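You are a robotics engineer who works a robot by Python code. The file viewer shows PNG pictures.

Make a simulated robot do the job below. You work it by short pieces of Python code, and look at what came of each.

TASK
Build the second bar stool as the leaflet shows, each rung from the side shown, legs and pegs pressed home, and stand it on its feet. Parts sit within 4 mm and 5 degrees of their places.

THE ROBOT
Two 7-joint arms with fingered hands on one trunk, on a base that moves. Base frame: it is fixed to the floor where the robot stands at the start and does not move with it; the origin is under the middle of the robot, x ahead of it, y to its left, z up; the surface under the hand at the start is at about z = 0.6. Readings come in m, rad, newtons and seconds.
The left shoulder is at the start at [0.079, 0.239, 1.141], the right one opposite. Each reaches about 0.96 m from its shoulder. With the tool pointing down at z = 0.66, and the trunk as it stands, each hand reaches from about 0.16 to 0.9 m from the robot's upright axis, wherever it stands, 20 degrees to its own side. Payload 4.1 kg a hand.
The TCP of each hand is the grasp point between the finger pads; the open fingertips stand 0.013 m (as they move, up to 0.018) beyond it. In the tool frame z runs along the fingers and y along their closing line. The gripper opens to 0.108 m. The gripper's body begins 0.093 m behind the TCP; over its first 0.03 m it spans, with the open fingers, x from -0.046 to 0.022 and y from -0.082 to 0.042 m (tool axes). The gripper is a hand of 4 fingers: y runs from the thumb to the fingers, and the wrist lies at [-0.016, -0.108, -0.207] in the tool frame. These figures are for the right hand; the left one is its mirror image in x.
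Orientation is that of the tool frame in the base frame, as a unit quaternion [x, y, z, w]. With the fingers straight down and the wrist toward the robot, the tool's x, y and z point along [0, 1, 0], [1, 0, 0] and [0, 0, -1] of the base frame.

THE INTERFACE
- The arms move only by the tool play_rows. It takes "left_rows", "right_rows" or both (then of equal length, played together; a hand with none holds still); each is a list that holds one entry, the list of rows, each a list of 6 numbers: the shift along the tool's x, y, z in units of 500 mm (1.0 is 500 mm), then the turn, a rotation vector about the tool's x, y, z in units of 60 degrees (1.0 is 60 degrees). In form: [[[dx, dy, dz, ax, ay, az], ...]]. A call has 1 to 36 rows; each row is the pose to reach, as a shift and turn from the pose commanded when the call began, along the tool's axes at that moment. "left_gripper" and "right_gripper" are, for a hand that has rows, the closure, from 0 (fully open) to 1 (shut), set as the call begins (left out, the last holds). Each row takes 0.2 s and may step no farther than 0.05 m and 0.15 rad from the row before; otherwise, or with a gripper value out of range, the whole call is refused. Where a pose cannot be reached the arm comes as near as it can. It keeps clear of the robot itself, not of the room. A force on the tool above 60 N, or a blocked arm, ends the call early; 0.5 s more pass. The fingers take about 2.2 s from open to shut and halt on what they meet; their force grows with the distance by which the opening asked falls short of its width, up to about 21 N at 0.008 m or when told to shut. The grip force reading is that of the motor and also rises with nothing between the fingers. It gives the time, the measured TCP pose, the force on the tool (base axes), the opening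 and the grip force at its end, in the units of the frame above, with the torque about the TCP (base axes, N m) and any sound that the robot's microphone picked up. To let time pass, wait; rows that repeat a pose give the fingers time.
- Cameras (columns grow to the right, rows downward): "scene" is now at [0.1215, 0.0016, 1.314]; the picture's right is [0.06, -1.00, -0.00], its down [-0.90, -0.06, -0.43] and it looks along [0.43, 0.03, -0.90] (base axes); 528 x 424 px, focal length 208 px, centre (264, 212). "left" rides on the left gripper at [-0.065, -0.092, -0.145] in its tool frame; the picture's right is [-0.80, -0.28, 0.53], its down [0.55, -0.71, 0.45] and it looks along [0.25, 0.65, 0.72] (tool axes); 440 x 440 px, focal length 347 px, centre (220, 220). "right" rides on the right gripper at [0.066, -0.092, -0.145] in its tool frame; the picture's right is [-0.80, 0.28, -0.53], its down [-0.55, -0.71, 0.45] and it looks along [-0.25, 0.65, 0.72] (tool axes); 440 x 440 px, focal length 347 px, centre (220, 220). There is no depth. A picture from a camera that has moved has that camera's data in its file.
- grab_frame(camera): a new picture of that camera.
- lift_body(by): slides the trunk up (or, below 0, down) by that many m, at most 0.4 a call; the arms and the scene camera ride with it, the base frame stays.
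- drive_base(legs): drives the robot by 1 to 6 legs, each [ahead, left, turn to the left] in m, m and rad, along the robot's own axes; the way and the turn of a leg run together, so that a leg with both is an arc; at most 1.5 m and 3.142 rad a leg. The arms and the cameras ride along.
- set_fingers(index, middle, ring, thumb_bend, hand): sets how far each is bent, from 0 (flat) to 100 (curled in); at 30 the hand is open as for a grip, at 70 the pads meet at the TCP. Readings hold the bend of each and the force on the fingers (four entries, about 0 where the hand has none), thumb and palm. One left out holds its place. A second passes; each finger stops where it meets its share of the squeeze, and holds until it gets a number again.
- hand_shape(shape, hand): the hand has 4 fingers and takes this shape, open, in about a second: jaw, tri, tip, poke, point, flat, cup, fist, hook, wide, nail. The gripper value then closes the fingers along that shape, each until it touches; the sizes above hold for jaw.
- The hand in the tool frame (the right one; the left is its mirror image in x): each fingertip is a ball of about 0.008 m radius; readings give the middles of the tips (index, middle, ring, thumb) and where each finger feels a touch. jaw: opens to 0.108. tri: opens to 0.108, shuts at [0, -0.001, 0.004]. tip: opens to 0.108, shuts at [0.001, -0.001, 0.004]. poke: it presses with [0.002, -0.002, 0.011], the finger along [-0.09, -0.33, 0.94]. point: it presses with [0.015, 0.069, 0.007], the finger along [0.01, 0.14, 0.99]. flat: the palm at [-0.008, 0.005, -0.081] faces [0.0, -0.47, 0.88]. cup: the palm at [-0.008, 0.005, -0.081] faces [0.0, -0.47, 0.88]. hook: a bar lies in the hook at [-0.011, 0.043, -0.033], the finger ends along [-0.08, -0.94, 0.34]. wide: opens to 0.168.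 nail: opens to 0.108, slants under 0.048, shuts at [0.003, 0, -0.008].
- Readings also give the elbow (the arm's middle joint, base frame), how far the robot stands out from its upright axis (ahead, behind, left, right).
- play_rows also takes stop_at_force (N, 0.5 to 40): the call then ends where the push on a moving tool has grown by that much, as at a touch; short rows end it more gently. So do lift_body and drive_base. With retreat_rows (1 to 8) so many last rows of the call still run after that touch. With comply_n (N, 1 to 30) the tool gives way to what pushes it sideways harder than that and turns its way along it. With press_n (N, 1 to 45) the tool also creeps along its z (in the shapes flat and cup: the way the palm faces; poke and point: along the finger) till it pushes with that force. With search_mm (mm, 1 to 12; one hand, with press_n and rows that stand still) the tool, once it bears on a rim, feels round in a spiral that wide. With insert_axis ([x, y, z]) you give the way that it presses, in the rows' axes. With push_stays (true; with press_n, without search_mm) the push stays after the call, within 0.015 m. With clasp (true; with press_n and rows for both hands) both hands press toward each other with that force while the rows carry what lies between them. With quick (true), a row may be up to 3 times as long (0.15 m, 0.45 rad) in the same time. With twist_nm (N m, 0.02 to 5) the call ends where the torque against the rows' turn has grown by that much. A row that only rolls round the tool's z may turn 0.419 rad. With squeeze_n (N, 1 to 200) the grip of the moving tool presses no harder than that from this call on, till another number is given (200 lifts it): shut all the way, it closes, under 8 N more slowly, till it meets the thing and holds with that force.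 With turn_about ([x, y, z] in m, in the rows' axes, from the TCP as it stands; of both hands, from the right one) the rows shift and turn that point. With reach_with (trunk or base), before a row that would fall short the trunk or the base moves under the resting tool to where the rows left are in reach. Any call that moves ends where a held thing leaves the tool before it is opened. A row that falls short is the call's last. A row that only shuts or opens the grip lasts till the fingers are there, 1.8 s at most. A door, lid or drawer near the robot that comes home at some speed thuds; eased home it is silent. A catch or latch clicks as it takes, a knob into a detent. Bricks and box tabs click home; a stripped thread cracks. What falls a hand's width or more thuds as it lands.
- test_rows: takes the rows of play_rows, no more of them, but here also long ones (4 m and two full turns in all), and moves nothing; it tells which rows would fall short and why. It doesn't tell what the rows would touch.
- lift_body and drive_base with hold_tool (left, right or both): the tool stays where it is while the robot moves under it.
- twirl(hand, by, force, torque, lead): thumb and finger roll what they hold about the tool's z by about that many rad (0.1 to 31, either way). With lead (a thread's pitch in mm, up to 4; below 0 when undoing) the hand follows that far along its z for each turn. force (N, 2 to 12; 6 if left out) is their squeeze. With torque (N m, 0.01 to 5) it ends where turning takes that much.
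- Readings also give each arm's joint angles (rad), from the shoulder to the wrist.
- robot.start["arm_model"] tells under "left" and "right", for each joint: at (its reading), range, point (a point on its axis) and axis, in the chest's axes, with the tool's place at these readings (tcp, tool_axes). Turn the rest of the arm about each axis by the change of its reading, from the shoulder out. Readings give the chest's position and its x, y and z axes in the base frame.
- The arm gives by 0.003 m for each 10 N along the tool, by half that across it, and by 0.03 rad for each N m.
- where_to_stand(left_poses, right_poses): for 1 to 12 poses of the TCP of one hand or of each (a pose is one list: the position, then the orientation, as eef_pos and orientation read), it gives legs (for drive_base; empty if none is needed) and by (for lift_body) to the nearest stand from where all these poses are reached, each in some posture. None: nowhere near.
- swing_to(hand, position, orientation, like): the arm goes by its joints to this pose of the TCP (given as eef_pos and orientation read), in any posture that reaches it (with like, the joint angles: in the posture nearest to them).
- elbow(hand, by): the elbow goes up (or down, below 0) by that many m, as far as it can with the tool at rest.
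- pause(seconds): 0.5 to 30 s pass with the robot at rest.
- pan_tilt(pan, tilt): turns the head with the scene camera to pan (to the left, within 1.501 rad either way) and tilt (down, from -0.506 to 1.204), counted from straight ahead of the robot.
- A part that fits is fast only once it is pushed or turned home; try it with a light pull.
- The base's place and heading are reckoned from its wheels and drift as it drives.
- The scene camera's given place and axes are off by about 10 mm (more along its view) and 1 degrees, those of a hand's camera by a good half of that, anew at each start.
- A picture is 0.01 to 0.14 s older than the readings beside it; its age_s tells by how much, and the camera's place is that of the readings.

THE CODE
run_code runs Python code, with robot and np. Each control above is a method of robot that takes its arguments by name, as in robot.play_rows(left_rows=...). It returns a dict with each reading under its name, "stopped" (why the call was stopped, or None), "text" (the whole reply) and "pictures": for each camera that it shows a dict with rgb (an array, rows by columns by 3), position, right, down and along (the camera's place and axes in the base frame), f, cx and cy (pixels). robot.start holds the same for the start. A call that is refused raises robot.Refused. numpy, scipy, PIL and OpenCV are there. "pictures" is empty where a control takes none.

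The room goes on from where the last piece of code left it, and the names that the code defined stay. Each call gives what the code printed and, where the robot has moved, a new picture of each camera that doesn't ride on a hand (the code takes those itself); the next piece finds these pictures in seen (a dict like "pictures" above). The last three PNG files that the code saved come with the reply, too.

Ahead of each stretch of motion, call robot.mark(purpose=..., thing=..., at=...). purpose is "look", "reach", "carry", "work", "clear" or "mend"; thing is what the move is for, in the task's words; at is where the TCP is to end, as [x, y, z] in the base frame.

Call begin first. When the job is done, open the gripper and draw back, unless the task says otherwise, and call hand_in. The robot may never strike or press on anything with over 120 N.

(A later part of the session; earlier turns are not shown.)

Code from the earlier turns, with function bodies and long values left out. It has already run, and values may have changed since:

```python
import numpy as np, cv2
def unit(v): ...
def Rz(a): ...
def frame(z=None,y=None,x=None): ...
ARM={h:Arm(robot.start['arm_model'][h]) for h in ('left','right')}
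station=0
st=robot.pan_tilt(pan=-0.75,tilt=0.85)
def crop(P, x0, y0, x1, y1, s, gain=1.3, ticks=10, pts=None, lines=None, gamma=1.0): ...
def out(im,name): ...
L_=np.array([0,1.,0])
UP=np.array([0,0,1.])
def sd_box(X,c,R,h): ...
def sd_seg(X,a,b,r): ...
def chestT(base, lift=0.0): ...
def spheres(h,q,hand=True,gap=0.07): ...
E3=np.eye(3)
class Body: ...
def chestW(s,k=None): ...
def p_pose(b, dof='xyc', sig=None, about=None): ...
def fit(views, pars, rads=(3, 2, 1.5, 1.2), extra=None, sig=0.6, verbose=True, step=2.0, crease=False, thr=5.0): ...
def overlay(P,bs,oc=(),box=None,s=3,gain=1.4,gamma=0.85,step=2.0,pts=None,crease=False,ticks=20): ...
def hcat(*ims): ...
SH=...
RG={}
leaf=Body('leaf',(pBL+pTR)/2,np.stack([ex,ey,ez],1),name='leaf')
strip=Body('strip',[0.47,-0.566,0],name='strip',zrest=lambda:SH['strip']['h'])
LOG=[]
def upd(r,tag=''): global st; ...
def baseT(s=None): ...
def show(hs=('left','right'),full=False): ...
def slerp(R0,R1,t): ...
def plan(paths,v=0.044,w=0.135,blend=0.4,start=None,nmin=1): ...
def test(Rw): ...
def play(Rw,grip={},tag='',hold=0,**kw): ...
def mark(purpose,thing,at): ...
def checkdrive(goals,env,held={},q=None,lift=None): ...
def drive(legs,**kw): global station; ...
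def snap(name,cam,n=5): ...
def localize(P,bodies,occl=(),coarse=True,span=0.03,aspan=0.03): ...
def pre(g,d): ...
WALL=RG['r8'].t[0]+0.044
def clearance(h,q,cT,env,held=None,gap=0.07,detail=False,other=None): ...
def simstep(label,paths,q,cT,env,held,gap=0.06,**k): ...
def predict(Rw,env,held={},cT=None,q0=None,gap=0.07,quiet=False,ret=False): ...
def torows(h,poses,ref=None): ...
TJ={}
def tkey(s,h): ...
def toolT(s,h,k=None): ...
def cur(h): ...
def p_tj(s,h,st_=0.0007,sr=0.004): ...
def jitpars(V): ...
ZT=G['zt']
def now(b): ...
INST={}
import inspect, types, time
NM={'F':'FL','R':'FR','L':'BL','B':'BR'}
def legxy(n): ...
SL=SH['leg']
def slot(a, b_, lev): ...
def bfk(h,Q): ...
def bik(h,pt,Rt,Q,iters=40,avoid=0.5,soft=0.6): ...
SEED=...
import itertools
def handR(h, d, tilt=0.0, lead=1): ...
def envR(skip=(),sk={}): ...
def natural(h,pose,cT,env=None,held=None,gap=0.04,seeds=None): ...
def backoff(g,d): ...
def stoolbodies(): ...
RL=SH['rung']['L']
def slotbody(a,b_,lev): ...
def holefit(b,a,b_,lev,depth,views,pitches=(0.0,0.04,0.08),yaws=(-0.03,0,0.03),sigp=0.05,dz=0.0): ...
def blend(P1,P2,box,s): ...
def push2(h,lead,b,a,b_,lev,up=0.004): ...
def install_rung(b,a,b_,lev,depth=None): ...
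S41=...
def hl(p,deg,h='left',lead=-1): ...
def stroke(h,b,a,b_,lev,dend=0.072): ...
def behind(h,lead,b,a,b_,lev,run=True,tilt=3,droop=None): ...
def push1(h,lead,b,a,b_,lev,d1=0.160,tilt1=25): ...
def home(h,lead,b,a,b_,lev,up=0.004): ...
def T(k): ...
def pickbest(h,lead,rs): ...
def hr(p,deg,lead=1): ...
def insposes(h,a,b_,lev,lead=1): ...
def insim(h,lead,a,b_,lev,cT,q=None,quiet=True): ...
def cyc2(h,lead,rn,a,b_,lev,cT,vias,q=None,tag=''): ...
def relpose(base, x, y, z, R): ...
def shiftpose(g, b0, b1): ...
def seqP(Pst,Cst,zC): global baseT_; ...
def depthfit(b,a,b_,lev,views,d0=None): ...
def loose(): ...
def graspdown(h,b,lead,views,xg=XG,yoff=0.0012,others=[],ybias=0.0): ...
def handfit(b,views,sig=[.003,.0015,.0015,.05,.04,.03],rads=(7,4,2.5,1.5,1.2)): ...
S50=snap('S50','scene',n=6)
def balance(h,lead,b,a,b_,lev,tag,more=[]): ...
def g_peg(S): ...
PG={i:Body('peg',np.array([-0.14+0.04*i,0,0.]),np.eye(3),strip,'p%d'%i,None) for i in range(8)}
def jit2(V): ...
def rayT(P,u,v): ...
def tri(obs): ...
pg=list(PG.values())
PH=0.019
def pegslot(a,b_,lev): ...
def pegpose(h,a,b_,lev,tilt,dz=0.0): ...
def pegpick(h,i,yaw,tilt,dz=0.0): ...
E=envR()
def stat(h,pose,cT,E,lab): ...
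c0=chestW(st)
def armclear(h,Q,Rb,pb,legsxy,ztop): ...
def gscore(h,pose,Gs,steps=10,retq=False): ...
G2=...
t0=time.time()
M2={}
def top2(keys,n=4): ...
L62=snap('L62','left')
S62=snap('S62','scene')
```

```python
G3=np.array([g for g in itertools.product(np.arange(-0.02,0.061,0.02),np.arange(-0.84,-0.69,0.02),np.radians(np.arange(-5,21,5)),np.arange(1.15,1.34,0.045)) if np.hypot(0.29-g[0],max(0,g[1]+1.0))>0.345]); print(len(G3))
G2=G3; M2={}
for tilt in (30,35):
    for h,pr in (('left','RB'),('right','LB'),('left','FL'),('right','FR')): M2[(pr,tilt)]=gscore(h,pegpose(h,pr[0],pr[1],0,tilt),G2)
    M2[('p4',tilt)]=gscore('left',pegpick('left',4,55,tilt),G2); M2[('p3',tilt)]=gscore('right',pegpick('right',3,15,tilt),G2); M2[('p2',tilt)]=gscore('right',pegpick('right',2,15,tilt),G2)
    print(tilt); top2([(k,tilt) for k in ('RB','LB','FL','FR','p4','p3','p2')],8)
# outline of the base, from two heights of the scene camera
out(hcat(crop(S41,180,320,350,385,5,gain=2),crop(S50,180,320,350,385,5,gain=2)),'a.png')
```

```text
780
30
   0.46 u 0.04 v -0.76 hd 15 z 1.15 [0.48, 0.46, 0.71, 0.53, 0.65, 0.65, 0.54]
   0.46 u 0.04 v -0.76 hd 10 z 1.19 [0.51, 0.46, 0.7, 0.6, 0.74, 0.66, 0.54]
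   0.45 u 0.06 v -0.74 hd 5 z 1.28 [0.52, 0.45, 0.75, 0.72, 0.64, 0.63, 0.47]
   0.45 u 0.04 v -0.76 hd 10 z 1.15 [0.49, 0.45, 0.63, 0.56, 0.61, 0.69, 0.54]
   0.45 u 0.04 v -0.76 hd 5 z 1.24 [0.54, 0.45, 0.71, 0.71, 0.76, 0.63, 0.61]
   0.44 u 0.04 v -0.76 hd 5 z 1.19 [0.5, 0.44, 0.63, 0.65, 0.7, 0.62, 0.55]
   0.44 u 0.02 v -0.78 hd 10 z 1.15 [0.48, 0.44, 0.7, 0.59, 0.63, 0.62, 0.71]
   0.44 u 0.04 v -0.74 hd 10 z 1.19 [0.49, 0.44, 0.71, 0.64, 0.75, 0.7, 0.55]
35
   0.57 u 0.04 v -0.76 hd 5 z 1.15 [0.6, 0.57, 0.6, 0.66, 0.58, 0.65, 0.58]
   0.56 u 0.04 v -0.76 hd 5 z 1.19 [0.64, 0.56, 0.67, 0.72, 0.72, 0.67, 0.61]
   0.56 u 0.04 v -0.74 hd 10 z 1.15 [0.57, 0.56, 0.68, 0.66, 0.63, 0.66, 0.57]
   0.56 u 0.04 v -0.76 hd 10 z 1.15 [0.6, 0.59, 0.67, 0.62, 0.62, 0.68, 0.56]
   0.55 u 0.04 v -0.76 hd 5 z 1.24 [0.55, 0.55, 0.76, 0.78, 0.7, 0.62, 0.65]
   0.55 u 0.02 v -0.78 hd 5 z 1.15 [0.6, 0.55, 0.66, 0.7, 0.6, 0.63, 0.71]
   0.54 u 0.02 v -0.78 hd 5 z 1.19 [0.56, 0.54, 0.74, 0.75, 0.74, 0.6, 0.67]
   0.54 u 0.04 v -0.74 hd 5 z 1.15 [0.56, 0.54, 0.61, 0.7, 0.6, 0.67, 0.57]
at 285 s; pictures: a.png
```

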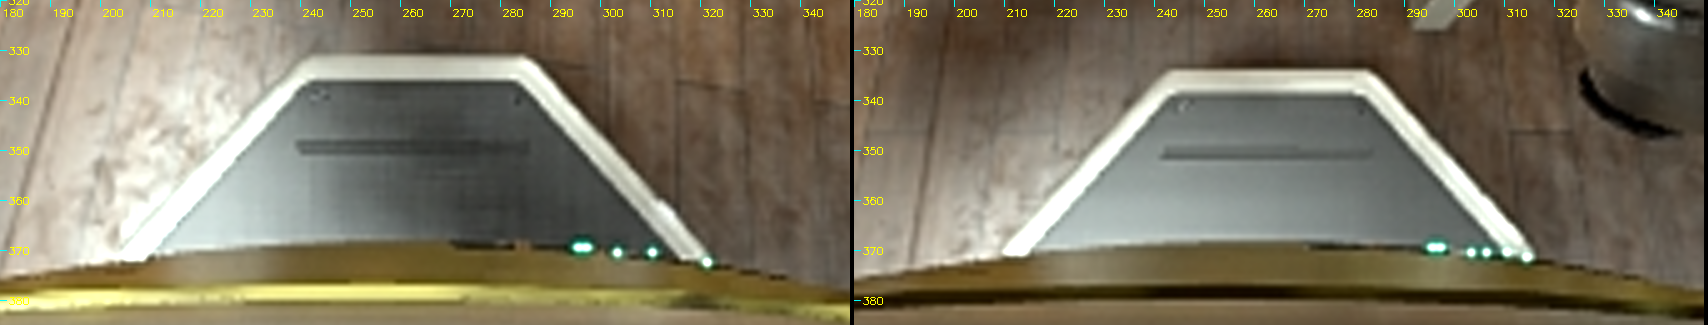

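```python
TILT=35; Gst=(0.02,-0.775,np.radians(5)); zG=1.22
def hp(h,p,yaw,tilt=TILT):
    sg=1 if h=='right' else -1; return np.array(p,float),handR(h,Rz(np.radians(yaw))@(L_*sg),np.radians(tilt),1)
_sph0=spheres if '_sph0' not in globals() else _sph0
TIPSHAPE={'left':True,'right':False}
def spheres(h,q,hand=True,gap=0.07):
    C,r,nm=_sph0(h,q,hand,gap)
    if hand and TIPSHAPE[h]:
        k=np.array(nm)!='fing'; C,r,nm=C[k],r[k],np.array(nm)[k]; p,R,_,_=ARM[h].fk(q); sg=1 if h=='right' else -1; g=gap/2+0.008
        F=[(0.001,g,0.004,0.008),(0.002,g+0.012,-0.012,0.009),(0.004,0.6*g+0.028,-0.033,0.011),(0.007,0.3*g+0.03,-0.065,0.013),(0.0,-g,0.003,0.008),(-0.002,-g-0.012,-0.015,0.010),(-0.004,-0.7*g-0.02,-0.037,0.013),(-0.005,-0.04,-0.075,0.022),
           (-0.0105,-0.004,-0.046,0.008),(-0.028,-0.008,-0.054,0.008),(-0.0105,0.012,-0.028,0.01),(-0.028,0.01,-0.034,0.01),(-0.0105,0.032,-0.03,0.011),(-0.028,0.03,-0.034,0.011),(-0.028,0.03,-0.065,0.013)]
        X=np.array([[sg*f[0],f[1],f[2]] for f in F]); C=np.vstack([C,p+X@R.T]); r=np.r_[r,[f[3] for f in F]]; nm=np.r_[nm,['fing']*len(F)]
    return C,r,nm
def envP(skip=()):
    E=envR(); E.pop('pegs'); E['strip']=(lambda X:sd_box(X,np.r_[strip.t[:2],ZT],E3,np.array([0.16,0.016,0.0173])),('held',))
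    for i,b in PG.items():
        if b.parent is strip and i not in skip:
            p=b.pose()[0]; E['p%d'%i]=((lambda X,p=p:sd_seg(X,p,p+UP*0.0235,0.007)),())
    return E
def outof(h,pr,lev,dd,dz): 
    g=pegpose(h,pr[0],pr[1],lev,TILT,dz); return g[0]+pegslot(pr[0],pr[1],lev)[1]*dd,g[1]
def pegpath(h,pr,lev):
    z=pegpose(h,pr[0],pr[1],lev,TILT,0.03)[0][2]
    if h=='left': v=[hp(h,(0.52,-0.62,z-0.03),0)] if pr=='FL' else [hp(h,(0.53,-0.60,z-0.03),5),hp(h,(0.66,-0.70,z),-40)]
    else: v=[hp(h,(0.30,-0.70,0.70),25),hp(h,(0.275,-0.88,0.72),30),hp(h,(0.36,-1.07,0.74+(z-0.87)*0.5),35)]+([hp(h,(0.52,-1.10,z-0.01),42)] if pr=='FR' else [hp(h,(0.56,-1.12,z-0.01),42),hp(h,(0.68,-1.02,z),45)])
    return v+[outof(h,pr,lev,0.025,0.028),outof(h,pr,lev,0.004,0.022)]
TIPSHAPE['right']=True; cT=chestT(Gst,zG-1.1388); E=envP()
for h,yaw,jobs in (('left',55,((4,'FL'),(5,'RB'))),('right',15,((3,'FR'),(2,'LB')))):
    o='left' if h=='right' else 'right'; g=pegpick(h,jobs[0][0],yaw,TILT); q={h:natural(h,pre(g,0.05),cT,E,seeds=SEED[[1]]),o:np.array([0.0,0.6,0,1.2,0.3,-1.0,0.5])}
    for i,pr in jobs:
        g=pegpick(h,i,yaw,TILT); E=envP((i,)+((4,) if i!=4 else ())+((3,) if i==2 else ()))
        q=simstep('pick %d'%i,{h:[pre(g,0.04),g]},q,cT,E,{},gap=0.022)
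        path=pegpath(h,pr,0); q=simstep('carry '+pr,{h:[pre(g,0.06)]+path},q,cT,E,{},gap=0.014)
        q=simstep('in',{h:[pegpose(h,pr[0],pr[1],0,TILT)]},q,cT,E,{},gap=0.014)
        q=simstep('back',{h:path[::-1][1:]+[pre(g,0.06)]},q,cT,E,{},gap=0.03)
TIPSHAPE['right']=False
```

```text
pick 4
  left rows 3 err 0.000/0.00 margin 0.67 qend [-0.06  0.45 -0.91  1.7  -0.66 -1.06  2.33] r2:fing@2=0.021 strip:fing@2=0.012 p1:fing@2=0.052 p2:fing@2=0.029 p3:fing@2=0.007 p5:fing@2=0.017 p6:fing@2=0.055
carry FL
  left rows 17 err 0.000/0.00 margin 0.21 qend [ 1.58  0.7  -2.28  1.78  1.18  0.28  1.09] BL:fing@16=0.003 FL0:fing@16=0.033 LB0:fing@16=0.012 r2:fing@0=0.037 strip:fing@0=0.028 p2:fing@0=0.040 p3:fing@0=0.017 p5:fing@0=0.020 p6:fing@0=0.058
in
  left rows 2 err 0.000/0.00 margin 0.31 qend [ 1.51  0.69 -2.23  1.75  1.14  0.25  1.08] BL:fing@1=-0.001 FL0:fing@1=0.011 LB0:fing@1=0.007
back
  left rows 16 err 0.000/0.00 margin 0.29 qend [-0.09  0.44 -0.85  1.9  -0.6  -1.17  2.15] BL:fing@0=0.011 FL0:fing@0=0.025 LB0:fing@0=0.018 p3:fing@15=0.050 p5:fing@15=0.050
pick 5
  left rows 4 err 0.000/0.00 margin 0.66 qend [-0.01  0.38 -0.84  1.63 -0.62 -1.02  2.25] r2:fing@3=0.027 strip:fing@3=0.012 p0:wr@3=0.053 p2:fing@3=0.052 p3:fing@3=0.029 p6:fing@3=0.017 p7:fing@3=0.055
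carry RB
  left rows 19 err 0.000/0.00 margin 0.40 qend [ 1.24  0.32 -1.32  1.01  2.02 -0.7  -0.08] BR:fing@18=0.003 BL:wr@18=0.059 FL0:fing@11=0.051 LB0:fing@18=0.012 RB0:fing@18=0.033 r2:fing@0=0.042 strip:fing@0=0.029 p3:fing@0=0.041 p6:fing@0=0.020 p7:fing@0=0.058
in
  left rows 2 err 0.000/0.00 margin 0.68 qend [ 1.21  0.28 -1.31  0.95  2.02 -0.7  -0.13] BR:fing@1=-0.001 BL:fa@1=0.053 LB0:fing@1=0.007 RB0:fing@1=0.011
back
  left rows 18 err 0.124/0.27 margin 0.00 qend [-0.08  0.31 -0.38  1.99  2.86  1.12 -1.54] BR:fing@0=0.011 BL:fing@6=0.058 FL0:fing@6=0.051 LB0:fing@0=0.019 RB0:fing@0=0.026 p6:fing@17=0.050
pick 3
  right rows 3 err 0.000/0.00 margin 0.56 qend [ 0.23  0.15 -1.16  1.48 -0.19 -0.64  1.47] FR0:wr@1=0.057 FL0:wr@2=0.060 r2:fing@2=0.037 strip:fing@2=0.012 p1:fing@2=0.041 p2:fing@2=0.007 p5:fing@2=0.029
carry FR
  right rows 23 err 0.000/0.00 margin 0.29 qend [ 1.02  1.32 -1.69  1.51 -0.28  0.73  2.07] FL:palm@8=0.042 FR:fing@22=0.003 FR0:fing@22=0.033 FL0:palm@8=0.039 r2:fing@0=0.047 strip:fing@0=0.029 p1:fing@0=0.049 p2:fing@0=0.015 p5:fing@0=0.040 body:wr@5=-0.007
in
  right rows 2 err 0.000/0.00 margin 0.88 qend [ 0.99  1.29 -1.68  1.49 -0.27  0.71  2.03] FR:fing@1=-0.001 FR0:fing@1=0.011 RB0:fing@1=0.049
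back
  right rows 23 err 0.000/0.00 margin 0.28 qend [ 0.21  0.16 -1.11  1.68 -0.1  -0.83  1.34] FL:palm@14=0.041 FR:fing@0=0.011 FR0:fing@0=0.025 FL0:palm@14=0.040 p1:fing@20=0.056 p2:fing@21=0.044 body:wr@17=-0.010
pick 2
  right rows 4 err 0.000/0.00 margin 0.52 qend [ 0.1   0.12 -1.13  1.54 -0.25 -0.67  1.38] r2:fing@3=0.045 strip:fing@3=0.012 p0:fing@3=0.041 p1:fing@3=0.008 body:fa@3=0.025
carry LB
  right rows 28 err 0.000/0.00 margin 0.27 qend [ 1.25  0.89 -1.86  1.1  -0.1   0.77  2.15] BR:fing@27=0.003 FL:palm@7=0.041 FR:fing@20=0.056 FR0:palm@7=0.039 FL0:palm@8=0.039 LB0:fing@27=0.033 r2:fing@0=0.056 strip:fing@0=0.029 p0:fing@0=0.049 p1:fing@0=0.014 body:wr@4=-0.014
in
  right rows 2 err 0.000/0.00 margin 0.71 qend [ 1.22  0.86 -1.85  1.08 -0.1   0.76  2.12] BR:fing@1=-0.001 FR:cam@1=0.059 LB0:fing@1=0.011 RB0:fing@1=0.049
back
  right rows 27 err 0.000/0.00 margin 0.25 qend [ 0.05  0.1  -1.06  1.74 -0.17 -0.85  1.21] BR:fing@0=0.011 FL:palm@19=0.041 FR:fing@7=0.054 FR0:palm@19=0.039 FL0:palm@18=0.040 LB0:fing@0=0.026 p1:fing@26=0.044 body:wr@21=-0.016
at 285 s; pictures: none, as the robot has not moved
```

```python
b0=baseT(); c=cur('right'); e,d=slot('R','B',0); E=envP()
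wR=shiftpose(hp('right',(0.29,-0.95,0.74+0.14),25),b0,Gst)
Rw=plan({'right':[(c[0]-d*0.08,c[1]),(np.array([0.33,-1.09,0.84]),slerp(c[1],wR[1],0.5)),wR]}); q=predict(Rw,E,{},gap=0.045); test(Rw); print(wR[0])
mark('clear','fourth rung',wR[0])
play(Rw,tag='clear r1'); upd(robot.hand_shape(shape='tip',hand='right'),'tip right'); TIPSHAPE['right']=True
mark('reach','pegs',PG[4].pose()[0]+UP*PH)
upd(robot.lift_body(by=zG-st['chest position'][2],hold_tool='left'),'lift'); show(full=True)
lg=checkdrive([Gst],E,{})
```

```text
right rows 12 err 0.000/0.00 margin 0.32 qend [-0.22  1.23 -1.06  2.2  -0.34 -0.17  1.63] FL:cam@0=0.041 FR:fing@0=0.029 FR0:fing@0=0.039 RB0:fing@0=0.016
  test: every row is in reach
[ 0.2066 -1.0132  0.88  ]
t=294.6 stopped=None base [-0.047 -0.815 -0.001] chest z 1.220
  left p [ 0.342  -0.5749  0.7456] F [0.3 0.2 0.1] M [ 0.01  0.02 -0.01] gap 0.1003 grip 0.0 ff [0.0, 0.1, 0.1, 0.0, 0.0, 0.1] q [-0.22  0.65 -0.83  2.27 -0.44 -1.45  1.9 ]
     tips [[0.0, 0.0613, 0.0026], [0.0093, -0.0041, -0.0506], [0.0262, -0.0082, -0.0583], [0.0075, -0.0612, 0.002]] bend [31.0, 93.0, 95.0, 32.0]
  right p [ 0.2076 -1.0138  0.7379] F [1.5 0.1 0.4] M [-0.01  0.    0.01] gap 0.1041 grip 0.1 ff [0.1, 0.1, 0.0, 0.1, 0.0, 0.0] q [-0.22  1.24 -1.05  2.2  -0.36 -0.17  1.64]
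     tips [[0.0002, 0.059, 0.0046], [-0.0099, -0.004, -0.0507], [-0.0275, -0.0078, -0.0604], [-0.0079, -0.0614, 0.0018]] bend [31.0, 93.0, 95.0, 31.0]
legs [[0.069, 0.037, 0.088]] left/p0:fing@0.6=0.089 left/p1:fing@0.9=0.094 right/FL:fing@1.0=0.053 right/FR0:fing@1.0=0.081 right/FL0:fing@1.0=0.045 base/tleg:@1.0=0.031 base/edge:@1.0=0.059
at 295 s; pictures: scene
```

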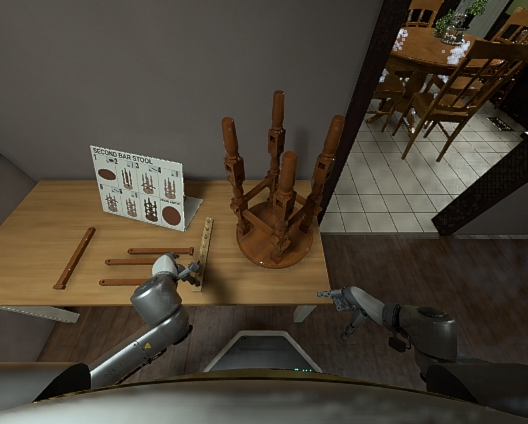

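```python
drive(lg)
S63=snap('S63','scene',n=6); localize(S63,loose()+stoolbodies()+[strip],[leaf]); show()
E=envP(); g=pegpick('left',4,55,TILT)
Rw=plan({'left':[pre(g,0.035)]},v=0.03,nmin=6); predict(Rw,E,{},gap=0.06); test(Rw)
play(Rw,grip={'left':0.76},tag='to p4'); show(('left',),full=True)
L64=snap('L64','left'); R64=snap('R64','right')
out(hcat(overlay(L64,[strip]+pg,box=(0,0,440,440),s=1.8,crease=True),overlay(R64,stoolbodies(),box=(0,0,440,440),s=1.8,crease=True)),'a.png')
```

```text
coarse [14.4554 -0.     -0.      0.    ]
S63 n=1161 med=0.19
   base [ 0.3  0.5 -0.5] +- [0.1 0.2 0.4]
base now [ 0.0283 -0.7774  0.0776]
t=298.2 stopped=None base [ 0.028 -0.777  0.078] chest z 1.220
  left p [ 0.3902 -0.5032  0.7446] F [-0.2 -0.5  0.3] M [0.04 0.   0.  ] gap 0.1003 grip 0.0 ff [0.1, 0.1, 0.0, 0.0, 0.0, 0.0] q [-0.22  0.65 -0.83  2.27 -0.44 -1.45  1.9 ]
  right p [ 0.2938 -0.952   0.7373] F [ 0.1  0.4 -0.1] M [-0.01  0.02  0.01] gap 0.1041 grip 0.1 ff [0.1, 0.1, 0.1, 0.1, 0.0, 0.0] q [-0.22  1.23 -1.05  2.2  -0.36 -0.17  1.64]
  left rows 7 err 0.000/0.00 margin 0.28 qend [-0.11  0.42 -0.84  1.82 -0.64 -1.11  2.2 ] r2:fing@6=0.053 strip:fing@6=0.049 p2:fing@4=0.047 p3:fing@5=0.031 p4:fing@6=0.034 p5:fing@6=0.032 p6:fing@6=0.057 body:wr@0=0.044
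  test: every row is in reach
t=303.1 stopped=None base [ 0.028 -0.777  0.076] chest z 1.219 | left joints allow a turn about the tool's z of: [4.014, -1.396]
  left p [ 0.4848 -0.5759  0.6764] F [-0.3 -0.2 -0.3] M [ 0.   -0.02  0.01] gap 0.0278 grip 0.9 ff [0.0, 0.0, 0.0, 0.1, 0.1, 0.0] q [-0.11  0.42 -0.84  1.83 -0.64 -1.11  2.19]
     tips [[-0.001, 0.0178, 0.0042], [0.0093, -0.0041, -0.0506], [0.0269, -0.0085, -0.0607], [0.0003, -0.0212, 0.0016]] bend [62.0, 93.0, 96.0, 59.0]
at 303 s; pictures: scene, a.png
```

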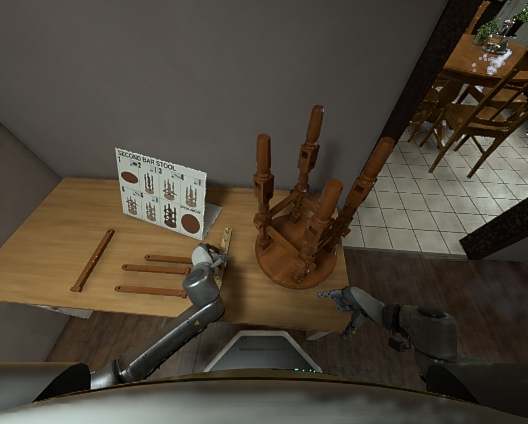

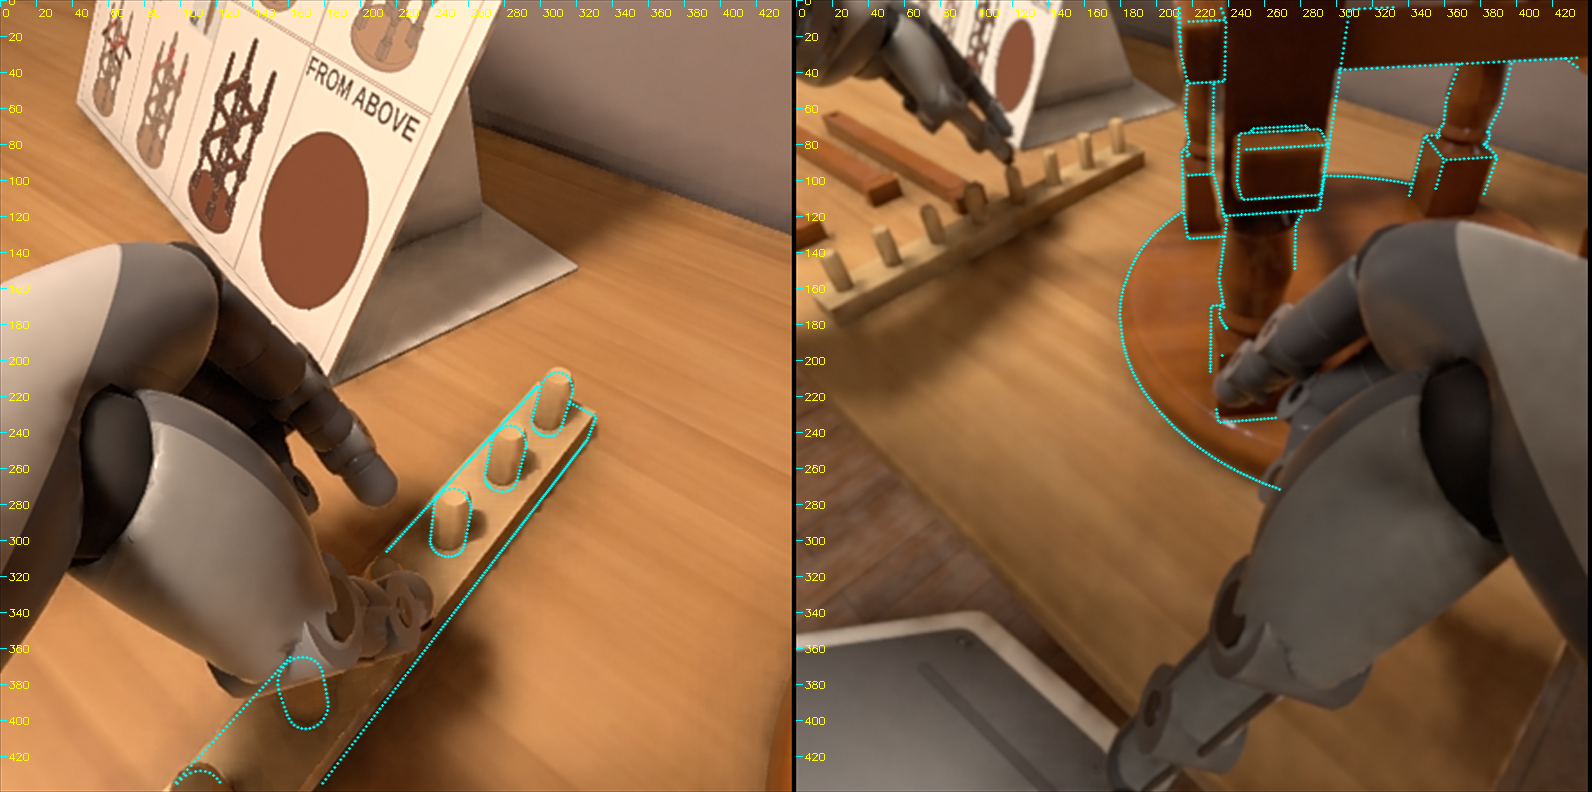

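```python
PINCH={'left':(np.array([-0.0004,-0.0014,0.0032]),frame(y=unit(np.array([-0.03,1,0.06])),z=np.array([0,0,1.]))),'right':(np.array([0.0004,-0.0014,0.0032]),frame(y=unit(np.array([0.03,1,0.06])),z=np.array([0,0,1.])))}
def pinchframe(h):
    y=unit(np.array([-0.03 if h=='left' else 0.03,1,0.06])); x=unit(np.cross(y,[0,0,1.])); return np.c_[x,y,np.cross(x,y)]
def atpinch(h,p,R):
    Rt=R@pinchframe(h).T; return p-Rt@PINCH[h][0],Rt
def pegpose(h,a,b_,lev,tilt,dz=0.0):
    p,d=pegslot(a,b_,lev); return atpinch(h,p+UP*(PH+dz),handR(h,-d,np.radians(tilt),1))
def pegpick(h,i,yaw,tilt,dz=0.0):
    p=PG[i].pose()[0]; sg=1 if h=='right' else -1; return atpinch(h,p+UP*(PH+dz),handR(h,Rz(np.radians(yaw))@(L_*sg),np.radians(tilt),1))
def onstrip(): return [b for b in PG.values() if b.parent is strip]
def handloc(P,bodies,occ=[],st_=0.002,sr=0.004,rads=(5,3,2,1.5,1.2),step=1.5):
    V=[(P,bodies,occ)]; fit(V,[p_tj(P['state'],P['cam'],st_,sr)],rads=rads,crease=True,step=step,thr=3.0)
    print('  tool correction',np.round(np.array(TJ[tkey(P['state'],P['cam'])])*1000,1))
c0=cur('left'); handloc(L64,[strip]+onstrip()); print(cur('left')[0]-c0[0])
out(overlay(L64,[strip]+pg,box=(120,180,360,440),s=3.5,crease=True),'a.png')
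g=pegpick('left',4,55,TILT); c=cur('left')
rw=[(g[0]+UP*0.02,g[1]),(g[0]+UP*0.006,g[1]),g]
predict({'left':rw},envP((4,)),{},gap=0.024)
play({'left':rw},tag='down p4'); show(('left',),full=True)
L65=snap('L65','left'); R65=snap('R65','right'); handloc(L65,[strip]+onstrip())
def peginhand(h,b):
    p,R=now(b); tp,tR=cur(h); pc=tR.T@(p+R[:,2]*PH-tp)-PINCH[h][0]; w=tR@pc; print('  peg centre from pinch (tool mm)',(pc*1000).round(1),'world',(w*1000).round(1))
peginhand('left',PG[4])
out(hcat(overlay(L65,[strip]+pg,box=(120,180,360,440),s=3.2,crease=True),crop(R65,60,40,170,150,7,gain=2)),'b.png')
```

```text
L64 n=602 med=0.14
  tool correction [ 1.2 -1.7  0.9 -1.2  2.7  1.2]
[0. 0. 0.]
  left rows 3 err 0.000/0.00 margin 0.69 qend [-0.11  0.36 -0.84  1.67 -0.75 -1.07  2.31] r2:fing@2=0.021 strip:fing@2=0.010 p0:l7@2=0.059 p1:l7@2=0.049 p2:fing@2=0.029 p3:fing@2=0.008 p5:fing@2=0.018 p6:fing@2=0.055
t=304.9 stopped=None base [ 0.028 -0.777  0.076] chest z 1.219 | left joints allow a turn about the tool's z of: [4.014, -1.396]
  left p [ 0.4841 -0.5726  0.6378] F [ 0.3 -0.3  1.2] M [ 0.03 -0.03 -0.01] gap 0.0256 grip 0.1 ff [0.1, 0.0, 0.0, 0.0, 0.1, 0.0] q [-0.12  0.38 -0.84  1.68 -0.75 -1.06  2.32]
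     tips [[0.0002, 0.0198, 0.0038], [0.0093, -0.0041, -0.0506], [0.0269, -0.0087, -0.0594], [0.0016, -0.021, 0.003]] bend [61.0, 93.0, 95.0, 61.0]
L65 n=839 med=0.13
  tool correction [ 1.  -0.9  0.4 -5.4  1.5  2.5]
  peg centre from pinch (tool mm) [-1.7 -1.6  0.6] world [ 0.6 -2.3  0.4]
at 305 s; pictures: scene, a.png, b.png
```

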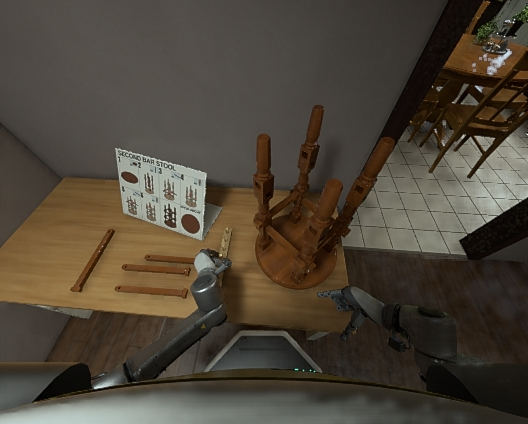

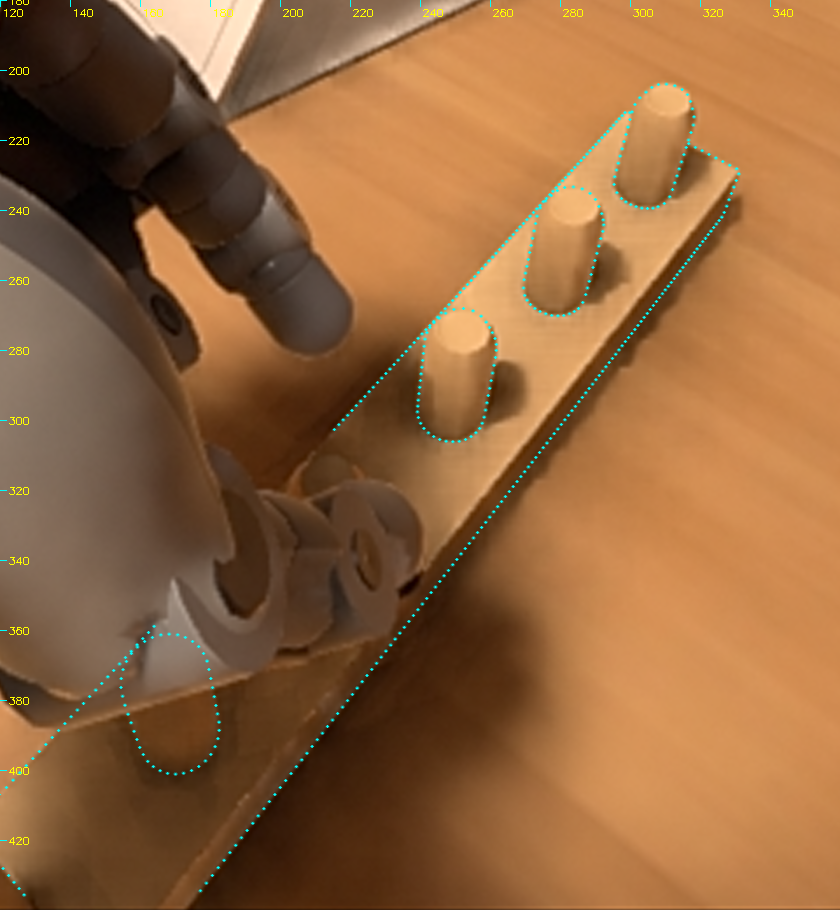

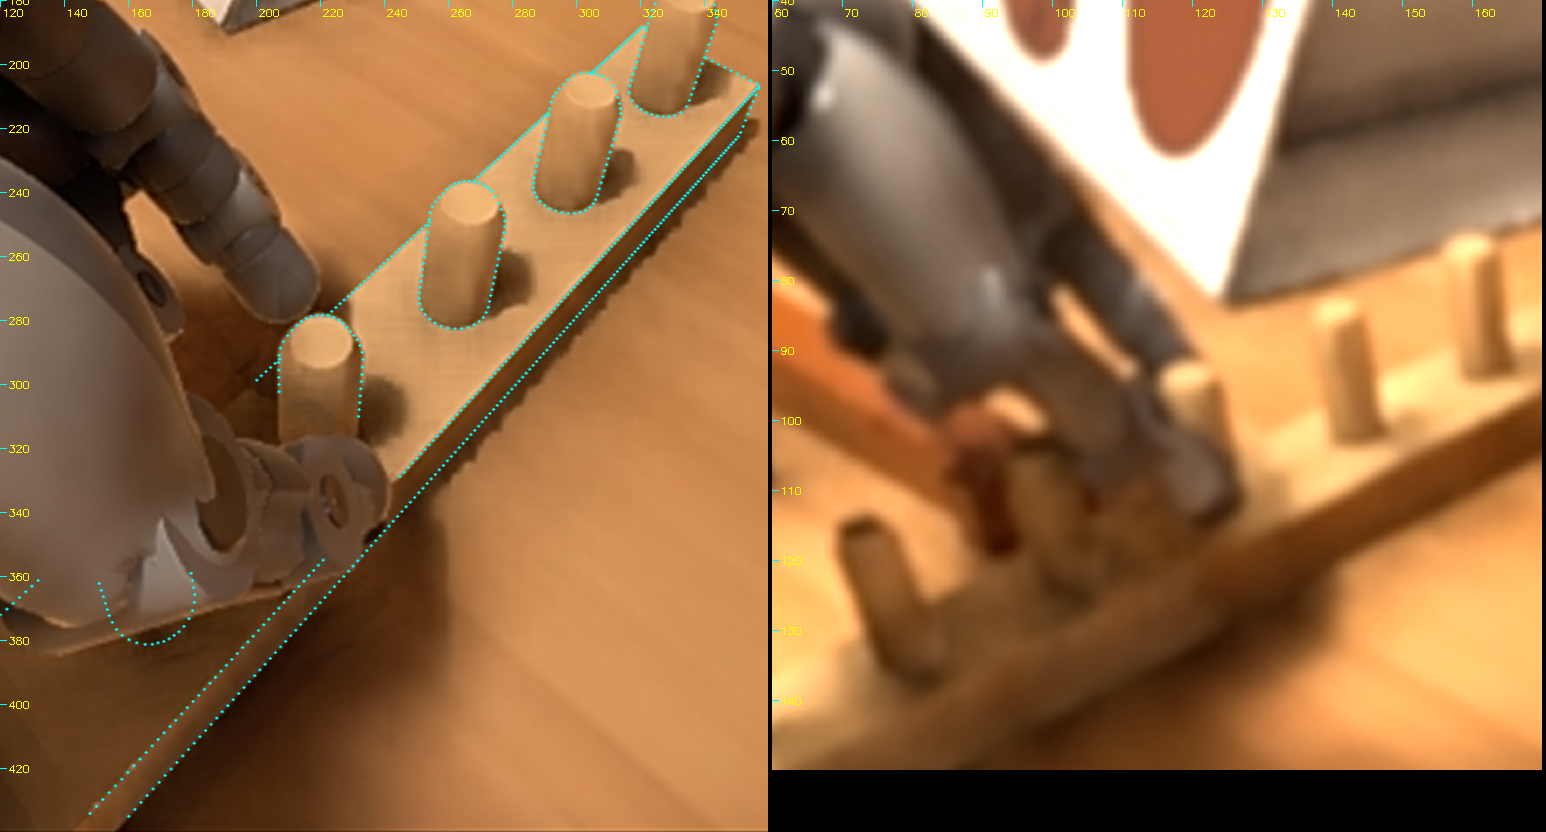

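```python
def true(h): return toolT(st,h,station)
def toread(h,g):
    tp,tR=true(h); p,R=cur(h); D=g[1]@tR.T; return g[0]+D@(p-tp),D@R
def peginhand(h,b):
    p,R=now(b); tp,tR=true(h); pc=tR.T@(p+R[:,2]*PH-tp)-PINCH[h][0]; w=tR@pc; print('  peg centre from pinch (tool mm)',(pc*1000).round(1),'world',(w*1000).round(1),'axis in pinch frame',(pinchframe(h).T@tR.T@R[:,2]).round(3))
    return w
print(true('left')[0]-cur('left')[0]); w=peginhand('left',PG[4])
tips=[np.array(x[2]['left_fingertips'])[[0,3]] for x in LOG[-2:]]; print(tips)
```

```text
[-0.001  -0.0004 -0.0009]
  peg centre from pinch (tool mm) [-2.7 -0.7  0.2] world [ 1.6 -1.9  1.4] axis in pinch frame [-0.575  0.    -0.818]
[array([[-0.001 ,  0.0178,  0.0042],
       [ 0.0003, -0.0212,  0.0016]]), array([[ 0.0002,  0.0198,  0.0038],
       [ 0.0016, -0.021 ,  0.003 ]])]
at 305 s; pictures: none, as the robot has not moved
```

```python
import inspect, time
names=['upd','show','cur','true','toread','qcur','baseT','chestW','chestT','cmdpose','mark','plan','lag','pre','backoff','rotabout','relpose','shiftpose','predict','test','play','swing','natural','pegslot','pegpose','pegpick','pegpath','outof','atpinch','pinchframe','peginhand','onstrip','handloc','attach','heldsph','closeon','hp','moved','now','snap','overlay','crop','hcat','out','envP','envR','mkenv']
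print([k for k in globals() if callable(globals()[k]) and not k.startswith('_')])
show(('left','right'),full=True)
PL=snap('pk4L','left'); PR=snap('pk4R','right'); PS=snap('pk4S','scene')
print(PL.keys())
out(hcat(crop(PL,0,0,440,440,2,ticks=40),crop(PR,0,0,440,440,2,ticks=40)),'a.png')
out(crop(PS,0,0,528,424,2,ticks=40),'b.png')
```

```text
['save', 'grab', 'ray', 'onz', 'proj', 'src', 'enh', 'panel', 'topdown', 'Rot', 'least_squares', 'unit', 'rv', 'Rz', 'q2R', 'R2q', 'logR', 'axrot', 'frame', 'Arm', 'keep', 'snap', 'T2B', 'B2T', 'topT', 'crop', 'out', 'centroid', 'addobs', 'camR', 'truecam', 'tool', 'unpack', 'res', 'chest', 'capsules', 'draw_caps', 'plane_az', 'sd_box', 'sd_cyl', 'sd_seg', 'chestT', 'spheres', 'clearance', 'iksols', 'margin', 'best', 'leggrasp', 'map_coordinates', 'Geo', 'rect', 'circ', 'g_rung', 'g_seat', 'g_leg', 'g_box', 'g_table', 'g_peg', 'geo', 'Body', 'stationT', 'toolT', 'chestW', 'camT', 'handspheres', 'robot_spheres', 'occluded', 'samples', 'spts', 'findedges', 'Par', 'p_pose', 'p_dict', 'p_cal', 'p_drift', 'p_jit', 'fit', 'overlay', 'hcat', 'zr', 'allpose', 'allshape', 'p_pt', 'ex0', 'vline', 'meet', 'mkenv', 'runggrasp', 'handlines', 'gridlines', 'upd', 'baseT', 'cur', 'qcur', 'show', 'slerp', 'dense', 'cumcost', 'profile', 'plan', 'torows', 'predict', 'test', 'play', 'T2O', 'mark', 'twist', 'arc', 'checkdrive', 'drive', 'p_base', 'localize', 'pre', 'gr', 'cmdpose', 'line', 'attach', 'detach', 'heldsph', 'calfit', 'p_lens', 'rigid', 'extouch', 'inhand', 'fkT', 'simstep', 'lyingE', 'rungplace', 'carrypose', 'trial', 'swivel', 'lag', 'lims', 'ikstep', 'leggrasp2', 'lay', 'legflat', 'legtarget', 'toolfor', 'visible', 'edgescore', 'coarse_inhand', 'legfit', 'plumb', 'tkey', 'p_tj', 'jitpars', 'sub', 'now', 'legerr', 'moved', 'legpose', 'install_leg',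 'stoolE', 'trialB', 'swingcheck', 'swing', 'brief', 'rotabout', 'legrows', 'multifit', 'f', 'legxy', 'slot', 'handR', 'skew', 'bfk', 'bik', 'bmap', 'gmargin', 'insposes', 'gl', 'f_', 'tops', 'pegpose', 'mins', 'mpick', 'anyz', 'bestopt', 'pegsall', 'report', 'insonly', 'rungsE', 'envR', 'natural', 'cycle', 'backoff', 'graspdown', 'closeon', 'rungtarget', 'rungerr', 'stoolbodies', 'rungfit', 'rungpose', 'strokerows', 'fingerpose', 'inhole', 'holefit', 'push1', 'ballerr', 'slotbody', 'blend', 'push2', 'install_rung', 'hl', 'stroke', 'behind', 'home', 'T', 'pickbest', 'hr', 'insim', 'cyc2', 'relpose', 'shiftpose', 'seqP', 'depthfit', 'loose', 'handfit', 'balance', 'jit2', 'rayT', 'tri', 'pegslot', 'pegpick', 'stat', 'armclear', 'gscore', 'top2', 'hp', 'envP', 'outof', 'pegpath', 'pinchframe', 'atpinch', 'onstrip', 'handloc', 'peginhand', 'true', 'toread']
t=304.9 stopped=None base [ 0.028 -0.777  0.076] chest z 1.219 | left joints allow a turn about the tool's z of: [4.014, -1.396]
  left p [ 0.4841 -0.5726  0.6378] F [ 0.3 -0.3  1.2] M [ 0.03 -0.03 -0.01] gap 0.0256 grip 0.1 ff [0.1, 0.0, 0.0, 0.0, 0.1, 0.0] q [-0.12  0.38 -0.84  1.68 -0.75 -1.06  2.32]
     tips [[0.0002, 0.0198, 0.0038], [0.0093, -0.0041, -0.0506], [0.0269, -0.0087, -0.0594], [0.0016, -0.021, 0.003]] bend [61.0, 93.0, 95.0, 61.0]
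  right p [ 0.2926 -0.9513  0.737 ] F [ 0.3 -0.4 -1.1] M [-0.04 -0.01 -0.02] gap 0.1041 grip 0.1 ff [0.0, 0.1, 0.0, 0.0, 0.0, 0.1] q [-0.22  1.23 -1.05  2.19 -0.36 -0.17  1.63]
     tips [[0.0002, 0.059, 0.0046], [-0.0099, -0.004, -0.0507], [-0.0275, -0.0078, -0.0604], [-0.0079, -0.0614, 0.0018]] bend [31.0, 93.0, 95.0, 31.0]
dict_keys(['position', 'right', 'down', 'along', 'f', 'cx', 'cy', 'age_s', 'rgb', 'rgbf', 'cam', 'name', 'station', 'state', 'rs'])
at 305 s; pictures: a.png, b.png
```

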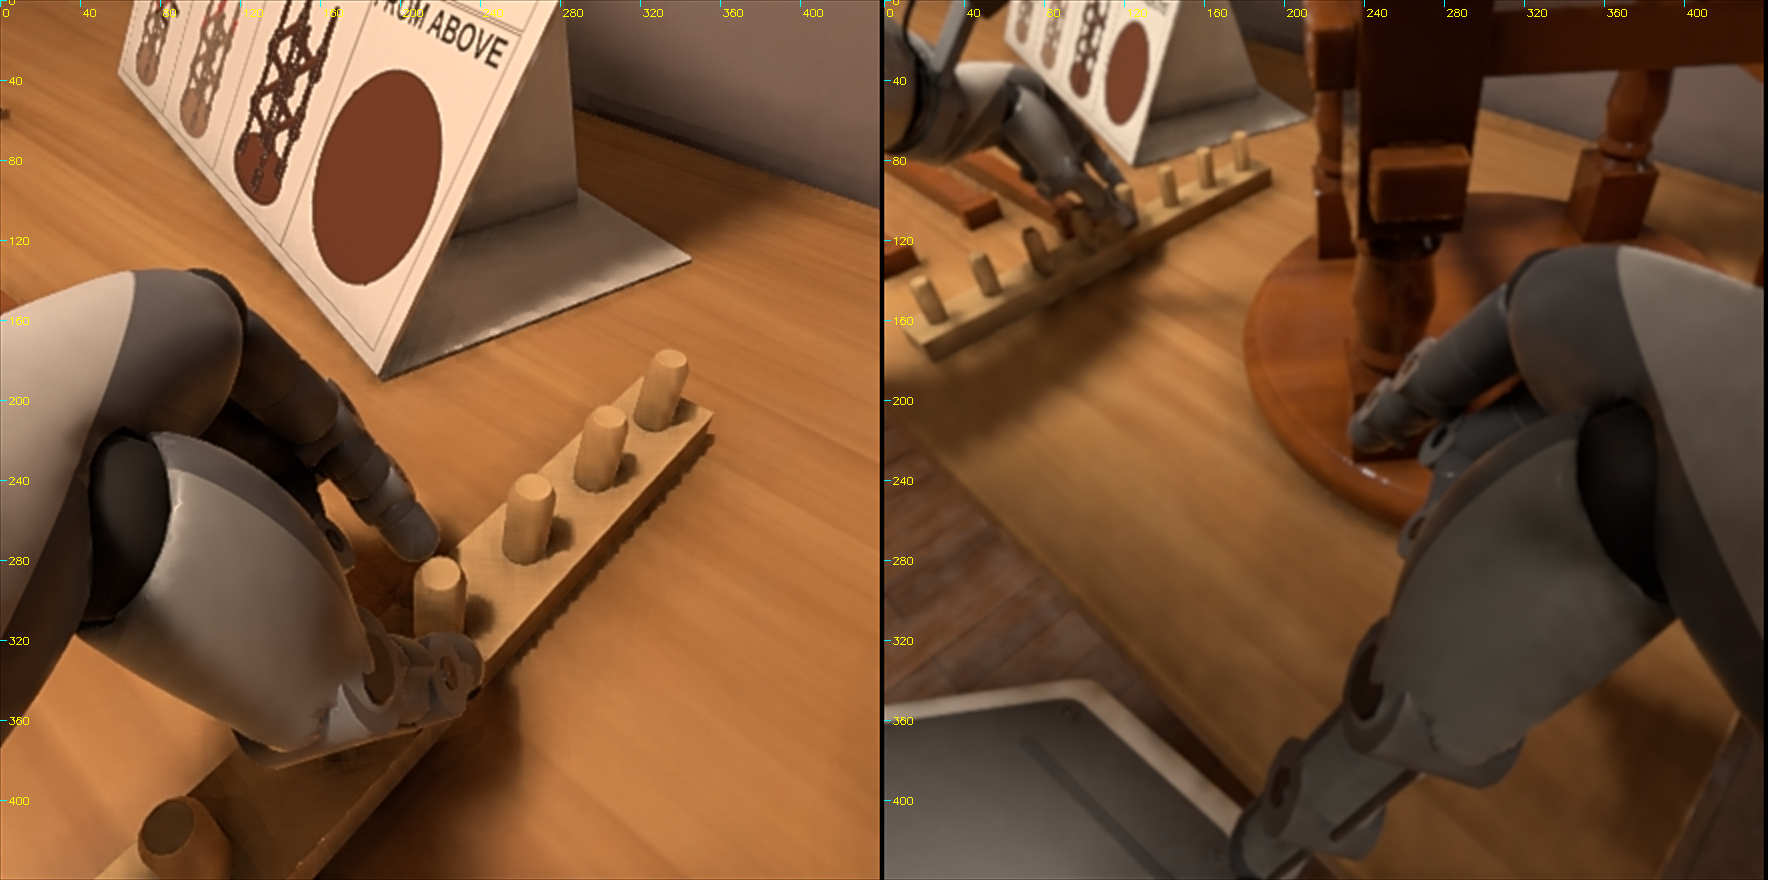

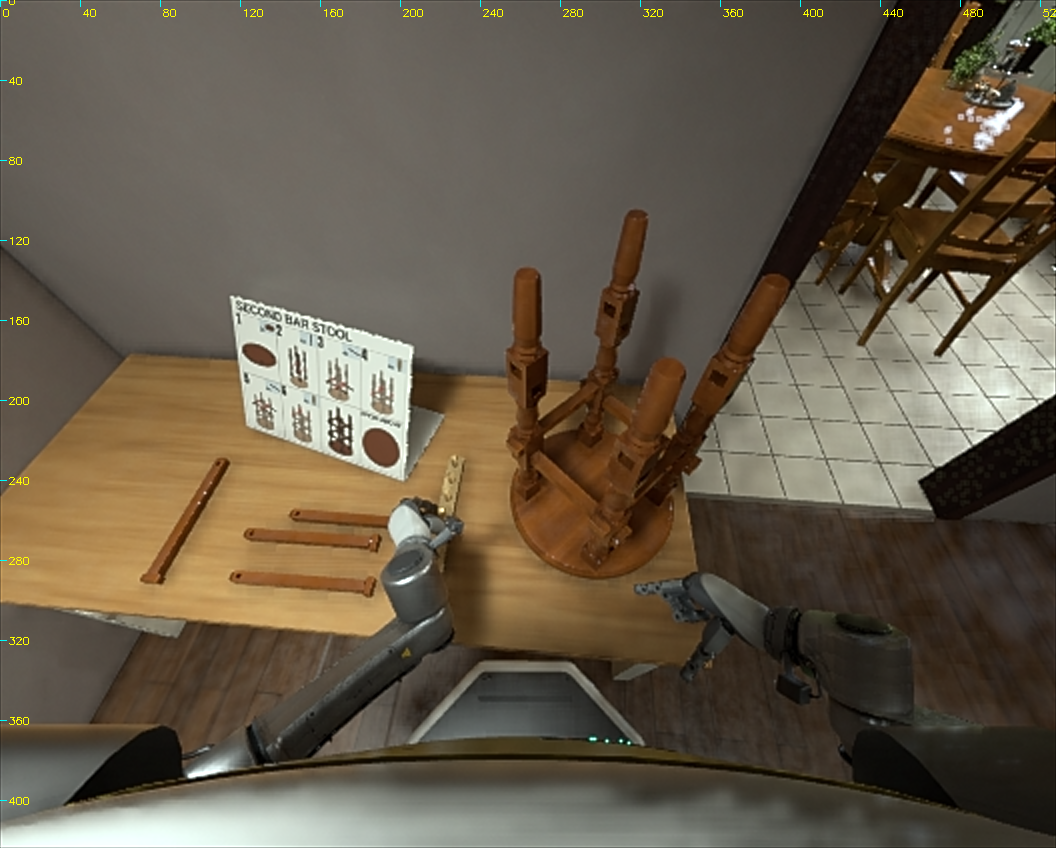

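```python
import dis
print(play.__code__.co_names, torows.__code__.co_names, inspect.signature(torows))
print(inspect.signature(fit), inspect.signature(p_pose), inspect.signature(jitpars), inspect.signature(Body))
w=peginhand('left',PG[4]); print(w)
print(SH['peg'] if 'peg' in SH else SH.keys()); print(SH['rung']); print(SL)
print(true('left')[0]-cur('left')[0])
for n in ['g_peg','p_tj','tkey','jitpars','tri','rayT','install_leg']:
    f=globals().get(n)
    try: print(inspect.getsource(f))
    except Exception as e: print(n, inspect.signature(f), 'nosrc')
```

```text
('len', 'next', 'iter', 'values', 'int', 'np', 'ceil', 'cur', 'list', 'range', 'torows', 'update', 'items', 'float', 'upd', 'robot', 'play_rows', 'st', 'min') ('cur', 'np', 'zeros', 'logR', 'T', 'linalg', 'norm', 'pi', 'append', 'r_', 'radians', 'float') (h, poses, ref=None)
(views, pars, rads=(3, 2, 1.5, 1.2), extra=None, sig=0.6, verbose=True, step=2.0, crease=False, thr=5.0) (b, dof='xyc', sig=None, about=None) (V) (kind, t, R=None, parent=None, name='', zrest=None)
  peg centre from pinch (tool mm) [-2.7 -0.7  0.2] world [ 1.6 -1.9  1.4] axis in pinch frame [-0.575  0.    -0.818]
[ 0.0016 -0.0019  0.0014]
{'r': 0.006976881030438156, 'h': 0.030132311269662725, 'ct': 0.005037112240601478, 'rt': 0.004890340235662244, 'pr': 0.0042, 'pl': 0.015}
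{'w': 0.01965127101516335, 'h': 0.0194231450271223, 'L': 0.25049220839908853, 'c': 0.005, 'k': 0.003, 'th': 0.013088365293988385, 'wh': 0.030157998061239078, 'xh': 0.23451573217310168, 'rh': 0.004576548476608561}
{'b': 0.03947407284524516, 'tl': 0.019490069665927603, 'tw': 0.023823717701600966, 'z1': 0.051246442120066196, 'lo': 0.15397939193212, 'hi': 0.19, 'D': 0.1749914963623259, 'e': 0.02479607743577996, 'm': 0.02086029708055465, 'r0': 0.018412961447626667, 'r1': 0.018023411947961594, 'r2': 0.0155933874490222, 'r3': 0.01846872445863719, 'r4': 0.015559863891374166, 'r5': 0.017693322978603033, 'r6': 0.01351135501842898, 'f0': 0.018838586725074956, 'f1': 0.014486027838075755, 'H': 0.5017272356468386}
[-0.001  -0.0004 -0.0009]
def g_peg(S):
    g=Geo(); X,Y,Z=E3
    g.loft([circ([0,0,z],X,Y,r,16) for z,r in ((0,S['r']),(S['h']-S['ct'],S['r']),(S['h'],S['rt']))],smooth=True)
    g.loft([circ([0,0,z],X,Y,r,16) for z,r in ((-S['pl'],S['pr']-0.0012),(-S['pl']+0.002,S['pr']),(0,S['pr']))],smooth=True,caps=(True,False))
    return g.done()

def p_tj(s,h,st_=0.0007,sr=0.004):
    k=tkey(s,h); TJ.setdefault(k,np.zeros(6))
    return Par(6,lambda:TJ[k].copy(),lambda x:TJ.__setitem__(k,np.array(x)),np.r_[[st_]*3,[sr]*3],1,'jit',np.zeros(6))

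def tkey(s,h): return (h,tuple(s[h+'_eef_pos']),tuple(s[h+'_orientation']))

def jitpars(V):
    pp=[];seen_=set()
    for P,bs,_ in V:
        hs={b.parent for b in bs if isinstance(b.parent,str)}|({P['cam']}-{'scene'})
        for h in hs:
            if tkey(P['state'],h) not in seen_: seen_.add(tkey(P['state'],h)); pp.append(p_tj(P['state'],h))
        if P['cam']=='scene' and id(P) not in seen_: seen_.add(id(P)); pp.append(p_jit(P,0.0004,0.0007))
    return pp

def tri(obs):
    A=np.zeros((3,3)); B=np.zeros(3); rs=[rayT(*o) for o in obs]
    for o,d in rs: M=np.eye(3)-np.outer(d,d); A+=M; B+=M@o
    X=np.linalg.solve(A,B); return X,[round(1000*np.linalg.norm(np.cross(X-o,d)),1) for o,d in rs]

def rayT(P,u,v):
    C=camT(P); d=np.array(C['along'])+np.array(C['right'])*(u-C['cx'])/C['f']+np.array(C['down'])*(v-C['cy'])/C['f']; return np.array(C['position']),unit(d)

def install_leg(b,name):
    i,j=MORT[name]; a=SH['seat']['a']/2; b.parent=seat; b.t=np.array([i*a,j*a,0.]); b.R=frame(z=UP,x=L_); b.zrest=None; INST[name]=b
at 305 s; pictures: none, as the robot has not moved
```

```python
c=cur('left'); g=(c[0]+w*1.1,c[1])
mark('reach','peg',g[0])
play({'left':[g,g]},tag='centre p4'); show(('left',))
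PL=snap('pk4L2','left'); handloc(PL,[strip]+onstrip(),[]); w=peginhand('left',PG[4])
out(hcat(overlay(PL,[strip]+onstrip(),box=(150,160,370,380),s=4),crop(PL,150,160,370,380,4,ticks=20)),'a.png')
```

```text
t=305.4 stopped=None base [ 0.028 -0.777  0.076] chest z 1.219 | left joints allow a turn about the tool's z of: [4.014, -1.396]
  left p [ 0.4857 -0.5749  0.6393] F [ 0.7  0.3 -0.2] M [-0.04 -0.01 -0.01] gap 0.0256 grip 0.0 ff [0.0, 0.0, 0.1, 0.0, 0.0, 0.0] q [-0.11  0.37 -0.84  1.68 -0.74 -1.06  2.31]
pk4L2 n=812 med=0.13
  tool correction [ 1.4 -1.4  0.3 -5.4  1.4  2.3]
  peg centre from pinch (tool mm) [-0.1  0.9  0.1] world [ 0.6  0.7 -0. ] axis in pinch frame [-0.575  0.    -0.818]
at 305 s; pictures: scene, a.png
```

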